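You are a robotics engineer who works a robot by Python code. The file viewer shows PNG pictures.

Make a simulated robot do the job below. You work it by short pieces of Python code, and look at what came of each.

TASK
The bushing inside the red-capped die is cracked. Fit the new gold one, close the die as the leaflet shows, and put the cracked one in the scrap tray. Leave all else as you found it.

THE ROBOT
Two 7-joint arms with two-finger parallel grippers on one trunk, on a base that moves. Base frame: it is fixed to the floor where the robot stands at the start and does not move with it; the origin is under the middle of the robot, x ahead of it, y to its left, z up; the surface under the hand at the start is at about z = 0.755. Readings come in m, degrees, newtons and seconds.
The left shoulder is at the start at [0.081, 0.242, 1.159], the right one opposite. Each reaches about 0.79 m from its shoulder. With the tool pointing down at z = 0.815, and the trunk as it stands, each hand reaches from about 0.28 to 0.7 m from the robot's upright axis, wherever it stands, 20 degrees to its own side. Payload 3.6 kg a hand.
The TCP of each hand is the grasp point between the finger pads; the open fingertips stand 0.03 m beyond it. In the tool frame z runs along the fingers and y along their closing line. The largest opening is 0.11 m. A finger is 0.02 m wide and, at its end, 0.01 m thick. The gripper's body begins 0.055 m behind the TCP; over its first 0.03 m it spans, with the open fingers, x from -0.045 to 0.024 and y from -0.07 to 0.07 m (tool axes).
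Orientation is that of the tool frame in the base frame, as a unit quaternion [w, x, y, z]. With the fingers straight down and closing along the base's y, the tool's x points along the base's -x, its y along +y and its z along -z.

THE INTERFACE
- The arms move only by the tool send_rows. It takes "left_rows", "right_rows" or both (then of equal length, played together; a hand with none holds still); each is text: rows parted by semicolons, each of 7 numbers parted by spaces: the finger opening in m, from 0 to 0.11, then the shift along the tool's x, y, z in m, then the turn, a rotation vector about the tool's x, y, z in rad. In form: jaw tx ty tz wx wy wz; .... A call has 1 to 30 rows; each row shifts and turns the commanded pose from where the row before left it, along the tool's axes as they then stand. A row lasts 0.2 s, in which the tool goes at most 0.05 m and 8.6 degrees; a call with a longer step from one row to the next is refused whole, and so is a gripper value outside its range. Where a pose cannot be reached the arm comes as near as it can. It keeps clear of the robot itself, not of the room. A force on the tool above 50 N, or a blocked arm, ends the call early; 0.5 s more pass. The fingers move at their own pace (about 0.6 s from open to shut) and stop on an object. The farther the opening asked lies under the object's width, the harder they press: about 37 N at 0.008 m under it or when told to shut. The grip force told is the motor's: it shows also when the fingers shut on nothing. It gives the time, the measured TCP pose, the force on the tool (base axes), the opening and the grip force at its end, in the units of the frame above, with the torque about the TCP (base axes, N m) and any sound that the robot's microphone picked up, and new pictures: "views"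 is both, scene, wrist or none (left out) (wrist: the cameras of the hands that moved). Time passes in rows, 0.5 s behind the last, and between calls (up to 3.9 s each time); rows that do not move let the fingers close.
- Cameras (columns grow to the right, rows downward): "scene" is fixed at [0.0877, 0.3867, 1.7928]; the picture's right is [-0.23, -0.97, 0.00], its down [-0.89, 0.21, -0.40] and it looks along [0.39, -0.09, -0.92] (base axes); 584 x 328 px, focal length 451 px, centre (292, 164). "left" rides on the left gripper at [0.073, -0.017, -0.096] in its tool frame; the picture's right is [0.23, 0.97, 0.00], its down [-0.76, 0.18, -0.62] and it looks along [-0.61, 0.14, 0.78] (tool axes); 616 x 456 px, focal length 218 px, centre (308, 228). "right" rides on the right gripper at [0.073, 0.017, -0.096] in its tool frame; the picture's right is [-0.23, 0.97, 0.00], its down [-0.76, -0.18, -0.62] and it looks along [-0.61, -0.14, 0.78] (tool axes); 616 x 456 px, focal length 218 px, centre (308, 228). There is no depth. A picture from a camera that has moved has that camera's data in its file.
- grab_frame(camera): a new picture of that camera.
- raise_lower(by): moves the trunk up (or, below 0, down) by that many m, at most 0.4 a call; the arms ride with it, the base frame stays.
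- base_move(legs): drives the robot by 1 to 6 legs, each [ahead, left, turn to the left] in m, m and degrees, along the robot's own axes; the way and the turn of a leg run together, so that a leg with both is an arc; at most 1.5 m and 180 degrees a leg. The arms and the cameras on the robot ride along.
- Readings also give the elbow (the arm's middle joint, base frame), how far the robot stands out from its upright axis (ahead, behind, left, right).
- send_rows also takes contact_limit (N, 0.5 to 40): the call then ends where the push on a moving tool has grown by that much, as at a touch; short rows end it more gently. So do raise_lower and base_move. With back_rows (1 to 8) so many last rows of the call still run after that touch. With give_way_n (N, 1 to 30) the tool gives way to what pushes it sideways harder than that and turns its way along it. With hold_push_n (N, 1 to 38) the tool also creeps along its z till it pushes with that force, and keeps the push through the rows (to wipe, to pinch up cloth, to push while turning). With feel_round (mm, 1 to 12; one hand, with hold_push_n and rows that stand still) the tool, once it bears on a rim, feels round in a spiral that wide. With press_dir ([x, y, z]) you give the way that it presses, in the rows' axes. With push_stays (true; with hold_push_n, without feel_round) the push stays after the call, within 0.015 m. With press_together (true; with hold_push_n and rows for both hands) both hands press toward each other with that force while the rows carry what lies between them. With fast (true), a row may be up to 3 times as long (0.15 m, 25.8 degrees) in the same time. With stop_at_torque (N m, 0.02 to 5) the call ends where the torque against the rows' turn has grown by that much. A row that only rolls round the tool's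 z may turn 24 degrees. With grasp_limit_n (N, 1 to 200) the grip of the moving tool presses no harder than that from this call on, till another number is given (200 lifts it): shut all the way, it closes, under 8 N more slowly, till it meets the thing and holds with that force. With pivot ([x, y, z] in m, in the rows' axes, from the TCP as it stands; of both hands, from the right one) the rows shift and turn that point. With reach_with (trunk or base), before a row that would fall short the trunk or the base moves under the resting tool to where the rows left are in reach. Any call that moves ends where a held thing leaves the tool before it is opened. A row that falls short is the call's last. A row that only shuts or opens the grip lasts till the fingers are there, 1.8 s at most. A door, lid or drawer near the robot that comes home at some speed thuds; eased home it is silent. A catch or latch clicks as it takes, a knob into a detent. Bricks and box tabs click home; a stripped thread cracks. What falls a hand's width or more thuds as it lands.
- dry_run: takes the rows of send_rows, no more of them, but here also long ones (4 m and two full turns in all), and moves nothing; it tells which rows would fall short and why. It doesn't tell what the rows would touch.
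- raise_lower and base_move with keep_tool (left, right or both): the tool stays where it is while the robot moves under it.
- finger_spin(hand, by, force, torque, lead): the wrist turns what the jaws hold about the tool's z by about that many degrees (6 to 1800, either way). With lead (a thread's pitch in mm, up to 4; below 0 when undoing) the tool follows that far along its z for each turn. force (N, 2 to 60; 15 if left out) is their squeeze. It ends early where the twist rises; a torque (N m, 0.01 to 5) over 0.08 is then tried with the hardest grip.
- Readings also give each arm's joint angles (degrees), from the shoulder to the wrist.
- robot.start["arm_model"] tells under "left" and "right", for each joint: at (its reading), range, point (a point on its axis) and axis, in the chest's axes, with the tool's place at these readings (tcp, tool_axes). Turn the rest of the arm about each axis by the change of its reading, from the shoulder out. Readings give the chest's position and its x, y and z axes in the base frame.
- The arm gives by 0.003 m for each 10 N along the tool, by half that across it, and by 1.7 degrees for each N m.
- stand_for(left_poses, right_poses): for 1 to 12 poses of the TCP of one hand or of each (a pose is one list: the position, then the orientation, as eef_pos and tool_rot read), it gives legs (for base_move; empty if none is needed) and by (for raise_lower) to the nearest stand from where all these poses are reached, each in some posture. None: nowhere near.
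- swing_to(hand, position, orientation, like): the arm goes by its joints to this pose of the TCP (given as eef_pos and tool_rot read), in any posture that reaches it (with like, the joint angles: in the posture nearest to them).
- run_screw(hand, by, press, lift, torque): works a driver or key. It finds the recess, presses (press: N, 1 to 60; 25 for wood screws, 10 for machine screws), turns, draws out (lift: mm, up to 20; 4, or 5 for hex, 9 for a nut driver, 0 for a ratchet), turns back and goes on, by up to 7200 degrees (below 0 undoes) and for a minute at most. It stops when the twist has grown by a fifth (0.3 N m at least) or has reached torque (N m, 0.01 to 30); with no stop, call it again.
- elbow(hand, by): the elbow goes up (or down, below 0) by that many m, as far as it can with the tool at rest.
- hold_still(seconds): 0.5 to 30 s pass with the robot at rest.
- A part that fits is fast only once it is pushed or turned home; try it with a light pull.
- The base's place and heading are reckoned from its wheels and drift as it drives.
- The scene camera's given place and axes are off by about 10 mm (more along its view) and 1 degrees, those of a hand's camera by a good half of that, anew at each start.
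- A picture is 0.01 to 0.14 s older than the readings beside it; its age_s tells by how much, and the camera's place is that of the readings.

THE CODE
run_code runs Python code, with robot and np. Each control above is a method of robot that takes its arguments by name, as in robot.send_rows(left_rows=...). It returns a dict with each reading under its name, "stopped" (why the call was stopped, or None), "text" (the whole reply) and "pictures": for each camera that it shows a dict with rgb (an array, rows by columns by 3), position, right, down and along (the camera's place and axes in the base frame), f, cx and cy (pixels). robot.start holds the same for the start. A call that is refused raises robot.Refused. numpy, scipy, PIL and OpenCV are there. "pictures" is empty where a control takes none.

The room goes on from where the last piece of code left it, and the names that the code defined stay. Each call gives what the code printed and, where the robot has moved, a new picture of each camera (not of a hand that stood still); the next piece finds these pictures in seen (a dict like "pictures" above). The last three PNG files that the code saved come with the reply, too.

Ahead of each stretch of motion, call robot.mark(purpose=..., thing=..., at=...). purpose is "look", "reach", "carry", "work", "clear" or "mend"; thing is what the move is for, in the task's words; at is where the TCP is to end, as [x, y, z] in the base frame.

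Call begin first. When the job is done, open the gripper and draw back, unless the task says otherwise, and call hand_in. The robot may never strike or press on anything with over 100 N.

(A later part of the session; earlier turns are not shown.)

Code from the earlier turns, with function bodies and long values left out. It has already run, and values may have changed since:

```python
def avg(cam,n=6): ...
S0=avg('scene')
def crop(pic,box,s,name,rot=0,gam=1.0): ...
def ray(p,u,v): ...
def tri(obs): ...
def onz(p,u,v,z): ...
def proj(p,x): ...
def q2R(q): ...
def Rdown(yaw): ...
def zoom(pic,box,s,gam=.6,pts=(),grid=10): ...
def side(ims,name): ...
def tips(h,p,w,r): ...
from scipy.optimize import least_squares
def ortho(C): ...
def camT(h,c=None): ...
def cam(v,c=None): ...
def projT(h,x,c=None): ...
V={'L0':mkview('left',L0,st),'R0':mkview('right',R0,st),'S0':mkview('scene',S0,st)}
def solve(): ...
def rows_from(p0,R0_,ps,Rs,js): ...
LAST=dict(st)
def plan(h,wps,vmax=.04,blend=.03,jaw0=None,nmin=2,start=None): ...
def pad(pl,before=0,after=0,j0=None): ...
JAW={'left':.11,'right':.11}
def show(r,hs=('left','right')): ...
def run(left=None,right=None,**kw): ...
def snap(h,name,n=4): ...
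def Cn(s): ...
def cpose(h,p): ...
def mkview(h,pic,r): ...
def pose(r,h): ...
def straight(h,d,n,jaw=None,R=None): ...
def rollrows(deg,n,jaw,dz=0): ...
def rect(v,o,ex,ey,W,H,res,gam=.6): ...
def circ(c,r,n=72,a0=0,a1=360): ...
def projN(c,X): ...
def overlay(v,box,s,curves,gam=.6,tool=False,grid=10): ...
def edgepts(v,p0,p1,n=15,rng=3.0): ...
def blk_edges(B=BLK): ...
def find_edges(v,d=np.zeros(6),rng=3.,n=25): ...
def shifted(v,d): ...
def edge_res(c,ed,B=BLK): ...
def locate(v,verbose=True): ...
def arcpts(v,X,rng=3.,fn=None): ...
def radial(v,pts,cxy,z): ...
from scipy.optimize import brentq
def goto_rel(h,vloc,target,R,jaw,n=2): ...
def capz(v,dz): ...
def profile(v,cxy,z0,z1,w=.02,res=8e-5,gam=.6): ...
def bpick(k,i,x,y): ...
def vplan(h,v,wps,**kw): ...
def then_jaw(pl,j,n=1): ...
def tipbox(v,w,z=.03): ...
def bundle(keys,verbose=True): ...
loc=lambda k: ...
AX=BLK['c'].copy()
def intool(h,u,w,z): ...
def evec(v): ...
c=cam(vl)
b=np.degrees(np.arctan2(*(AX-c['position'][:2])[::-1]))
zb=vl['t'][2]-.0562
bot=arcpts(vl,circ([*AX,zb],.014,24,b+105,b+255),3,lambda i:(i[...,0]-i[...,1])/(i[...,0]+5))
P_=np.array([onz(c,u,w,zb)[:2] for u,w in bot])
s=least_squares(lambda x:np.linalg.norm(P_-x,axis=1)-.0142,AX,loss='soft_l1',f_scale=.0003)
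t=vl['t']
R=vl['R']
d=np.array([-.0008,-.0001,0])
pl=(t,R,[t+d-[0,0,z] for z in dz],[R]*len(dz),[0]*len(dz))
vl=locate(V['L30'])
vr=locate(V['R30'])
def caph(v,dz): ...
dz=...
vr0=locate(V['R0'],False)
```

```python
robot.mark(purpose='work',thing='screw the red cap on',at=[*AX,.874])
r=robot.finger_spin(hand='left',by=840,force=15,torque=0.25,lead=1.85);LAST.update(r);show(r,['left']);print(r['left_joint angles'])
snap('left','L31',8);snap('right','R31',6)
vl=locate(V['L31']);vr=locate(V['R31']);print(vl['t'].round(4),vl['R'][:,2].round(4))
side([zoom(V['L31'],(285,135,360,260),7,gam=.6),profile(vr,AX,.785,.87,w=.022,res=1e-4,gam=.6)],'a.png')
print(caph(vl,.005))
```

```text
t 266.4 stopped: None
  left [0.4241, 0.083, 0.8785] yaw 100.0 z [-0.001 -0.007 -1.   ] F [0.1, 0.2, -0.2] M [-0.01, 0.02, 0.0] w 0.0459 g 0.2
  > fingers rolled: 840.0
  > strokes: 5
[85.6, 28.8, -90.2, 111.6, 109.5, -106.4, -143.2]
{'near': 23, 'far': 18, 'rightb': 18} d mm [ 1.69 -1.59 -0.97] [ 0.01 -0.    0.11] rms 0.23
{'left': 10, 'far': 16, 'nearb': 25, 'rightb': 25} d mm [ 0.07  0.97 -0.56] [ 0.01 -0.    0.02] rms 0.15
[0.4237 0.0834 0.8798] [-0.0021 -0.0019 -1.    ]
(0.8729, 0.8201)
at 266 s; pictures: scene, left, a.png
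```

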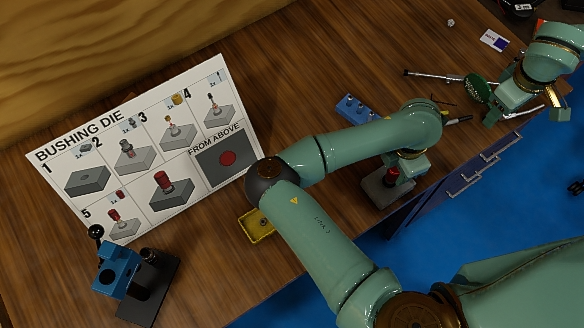

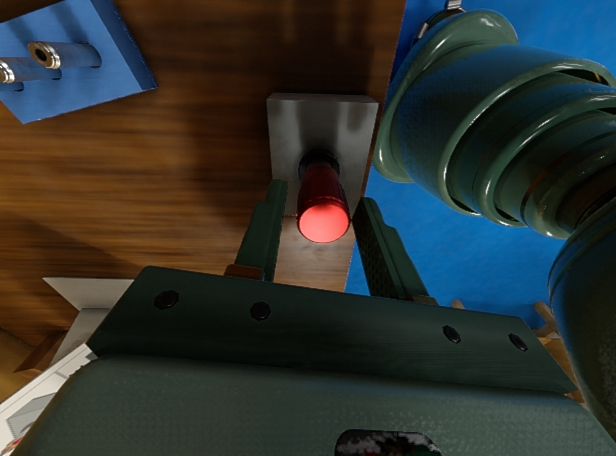

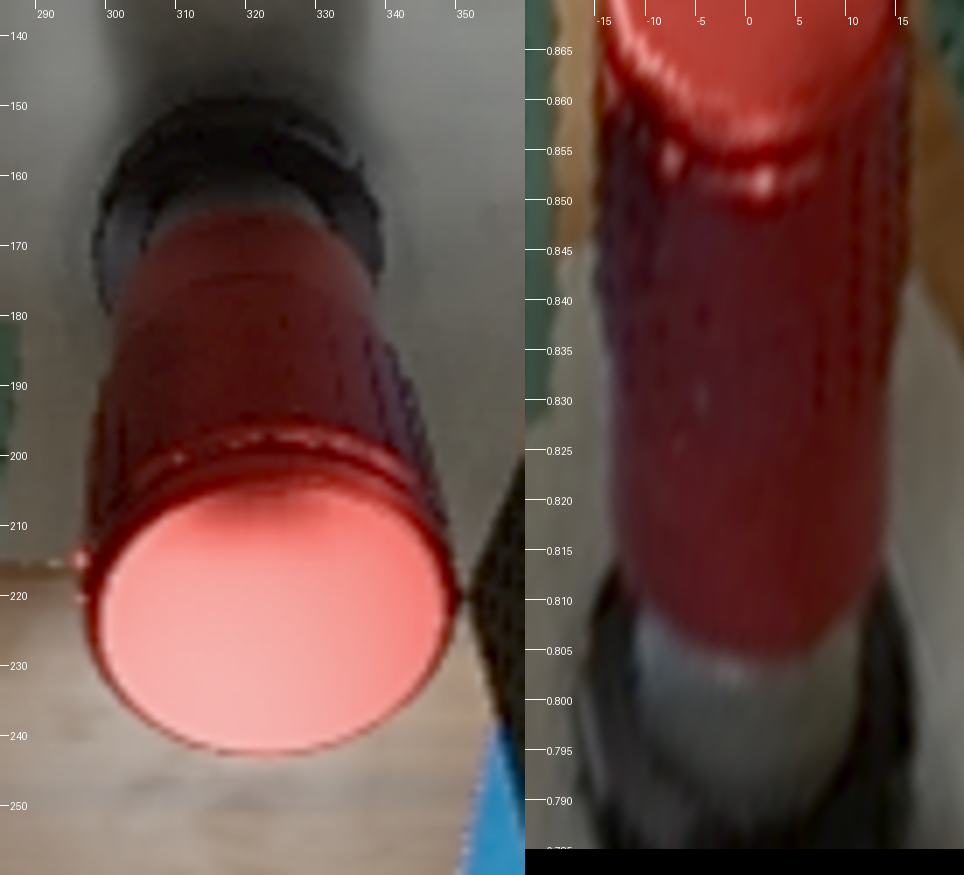

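```python
r=robot.finger_spin(hand='left',by=1260,force=15,torque=0.25,lead=1.85);LAST.update(r);show(r,['left']);print(r['left_joint angles'])
snap('left','L32',8);snap('right','R32',6)
vl=locate(V['L32']);vr=locate(V['R32']);print(vl['t'].round(4),vl['R'][:,2].round(4))
side([zoom(V['L32'],(285,135,360,260),7,gam=.6),profile(vr,AX,.785,.87,w=.022,res=1e-4,gam=.6)],'a.png')
print(caph(vl,0))
```

```text
t 348.4 stopped: the twist at the wrist rose to the torque asked for
  left [0.4229, 0.083, 0.8752] yaw -91.6 z [-0.006 -0.008 -1.   ] F [0.3, 0.0, -0.3] M [-0.03, 0.05, 0.0] w 0.0462 g 0.0
  > fingers rolled: 963.0
  > strokes: 9
  > stopped: the twist at the wrist rose to the torque asked for
[100.1, 26.8, -107.6, 111.4, 109.2, -87.0, 19.2]
{'near': 13, 'far': 5, 'right': 2, 'leftb': 25} d mm [0.58 0.73 1.85] [0.   0.   0.03] rms 0.19
{'left': 12, 'nearb': 18, 'rightb': 25} d mm [ 0.25  0.85 -0.22] [-0.   -0.03  0.09] rms 0.21
[0.423  0.0846 0.8756] [-0.003  -0.0099 -0.9999]
(0.8678, 0.8157)
at 348 s; pictures: scene, left, a.png
```

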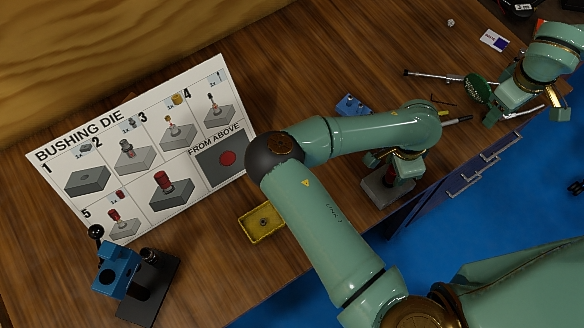

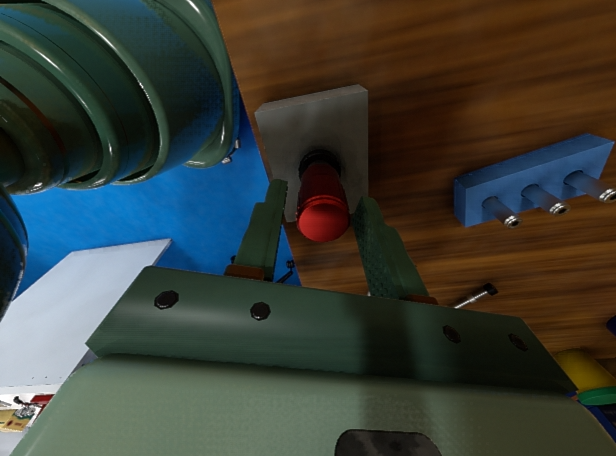

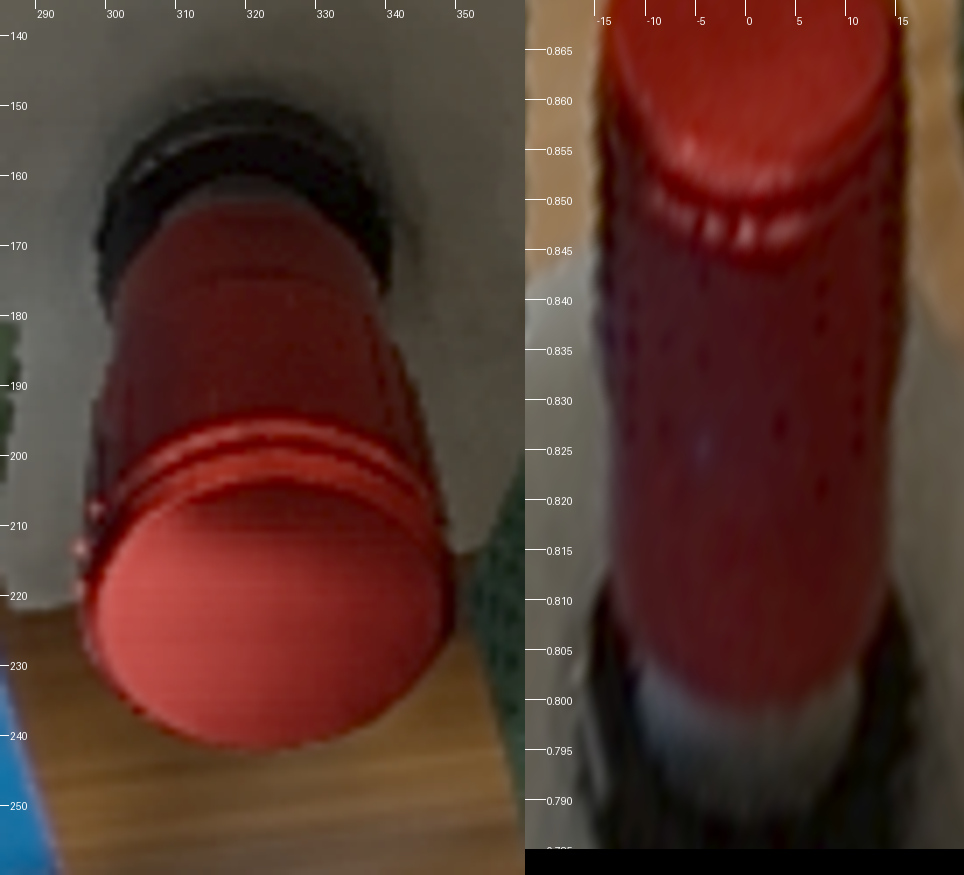

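```python
JAW['left']=.046
robot.mark(purpose='clear',thing='closed die',at=[.44,.25,1.0])
r=run(left=vplan('left',vl,[(vl['t']+[0,0,.07],-85,.06),([.44,.25,1.0],-20,.08)],vmax=.04,blend=.03))
snap('left','L33',8);snap('right','R33',6);S9=avg('scene',6)
vl=locate(V['L33']);vr=locate(V['R33']);print(caph(vl,0))
side([zoom(S0,(220,40,560,260),1.9,gam=.8,grid=0),zoom(S9,(220,40,560,260),1.9,gam=.8,grid=0)],'a.png')
zoom(V['L33'],(60,0,616,260),2.2,gam=.8,grid=0).save('b.png')
side([profile(locate(V['L0'],False),AX,.78,.89,w=.022,res=1.2e-4),profile(vl,AX,.78,.89,w=.022,res=1.2e-4)],'c.png')
```

```text
t 351.6 stopped: None
  left [0.4398, 0.2491, 1.0004] yaw -19.8 z [ 0.  0. -1.] F [0.6, 0.1, 1.8] M [0.01, -0.05, 0.0] w 0.0791 g 0.1
  > left joints allow a turn about the tool's z of: [280.0, -120.0]
{'near': 18, 'far': 25, 'right': 11, 'leftb': 18} d mm [-0.14 -0.66 -0.4 ] [-0.02 -0.01 -0.03] rms 0.1
{'left': 17, 'far': 19, 'nearb': 25, 'rightb': 25} d mm [-0.29  0.88 -0.52] [ 0.02 -0.02 -0.  ] rms 0.13
(0.8677, 0.8167)
at 352 s; pictures: scene, left, a.png, b.png, c.png
```

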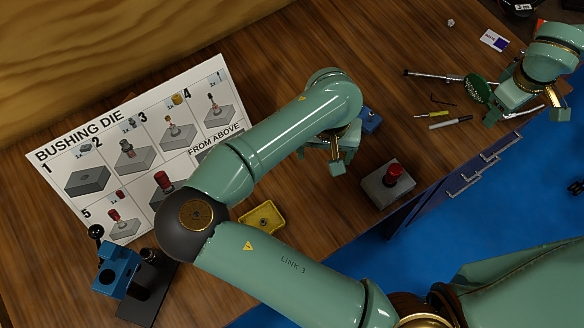

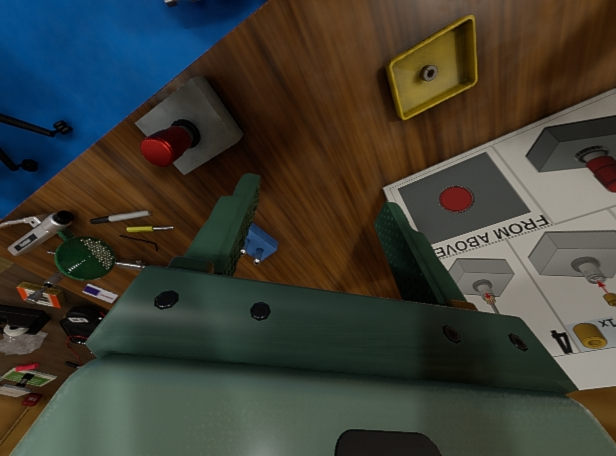

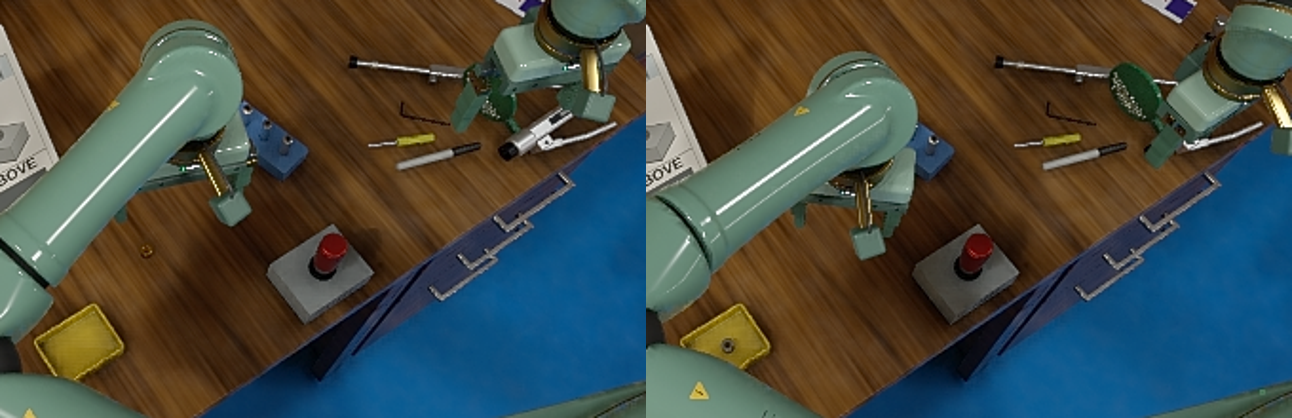

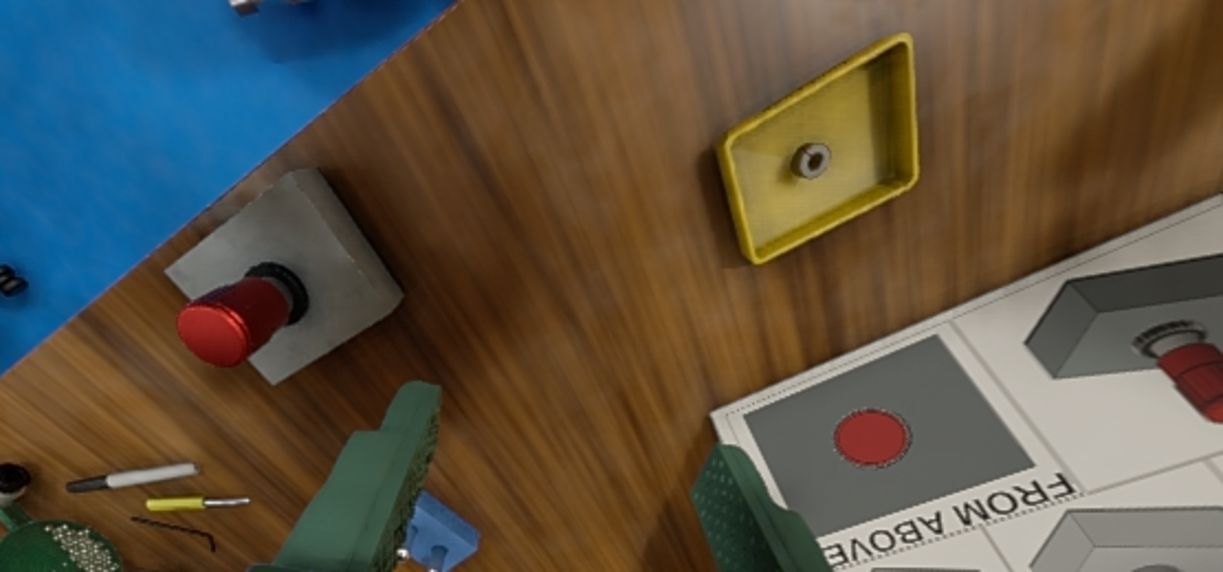

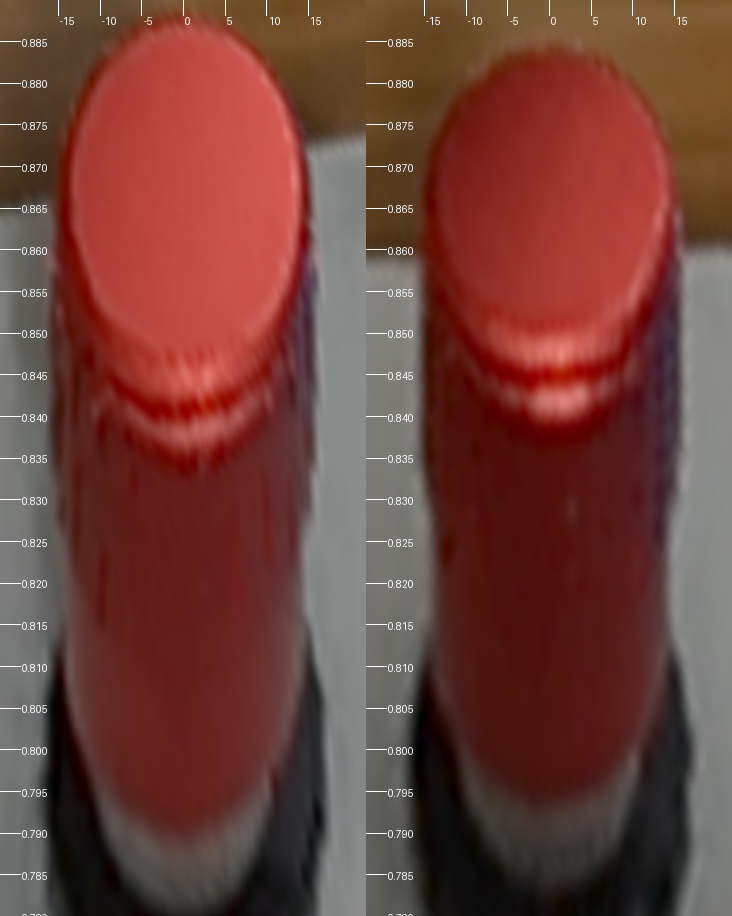

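Request:
hand_in()

```text
Handed in.
```

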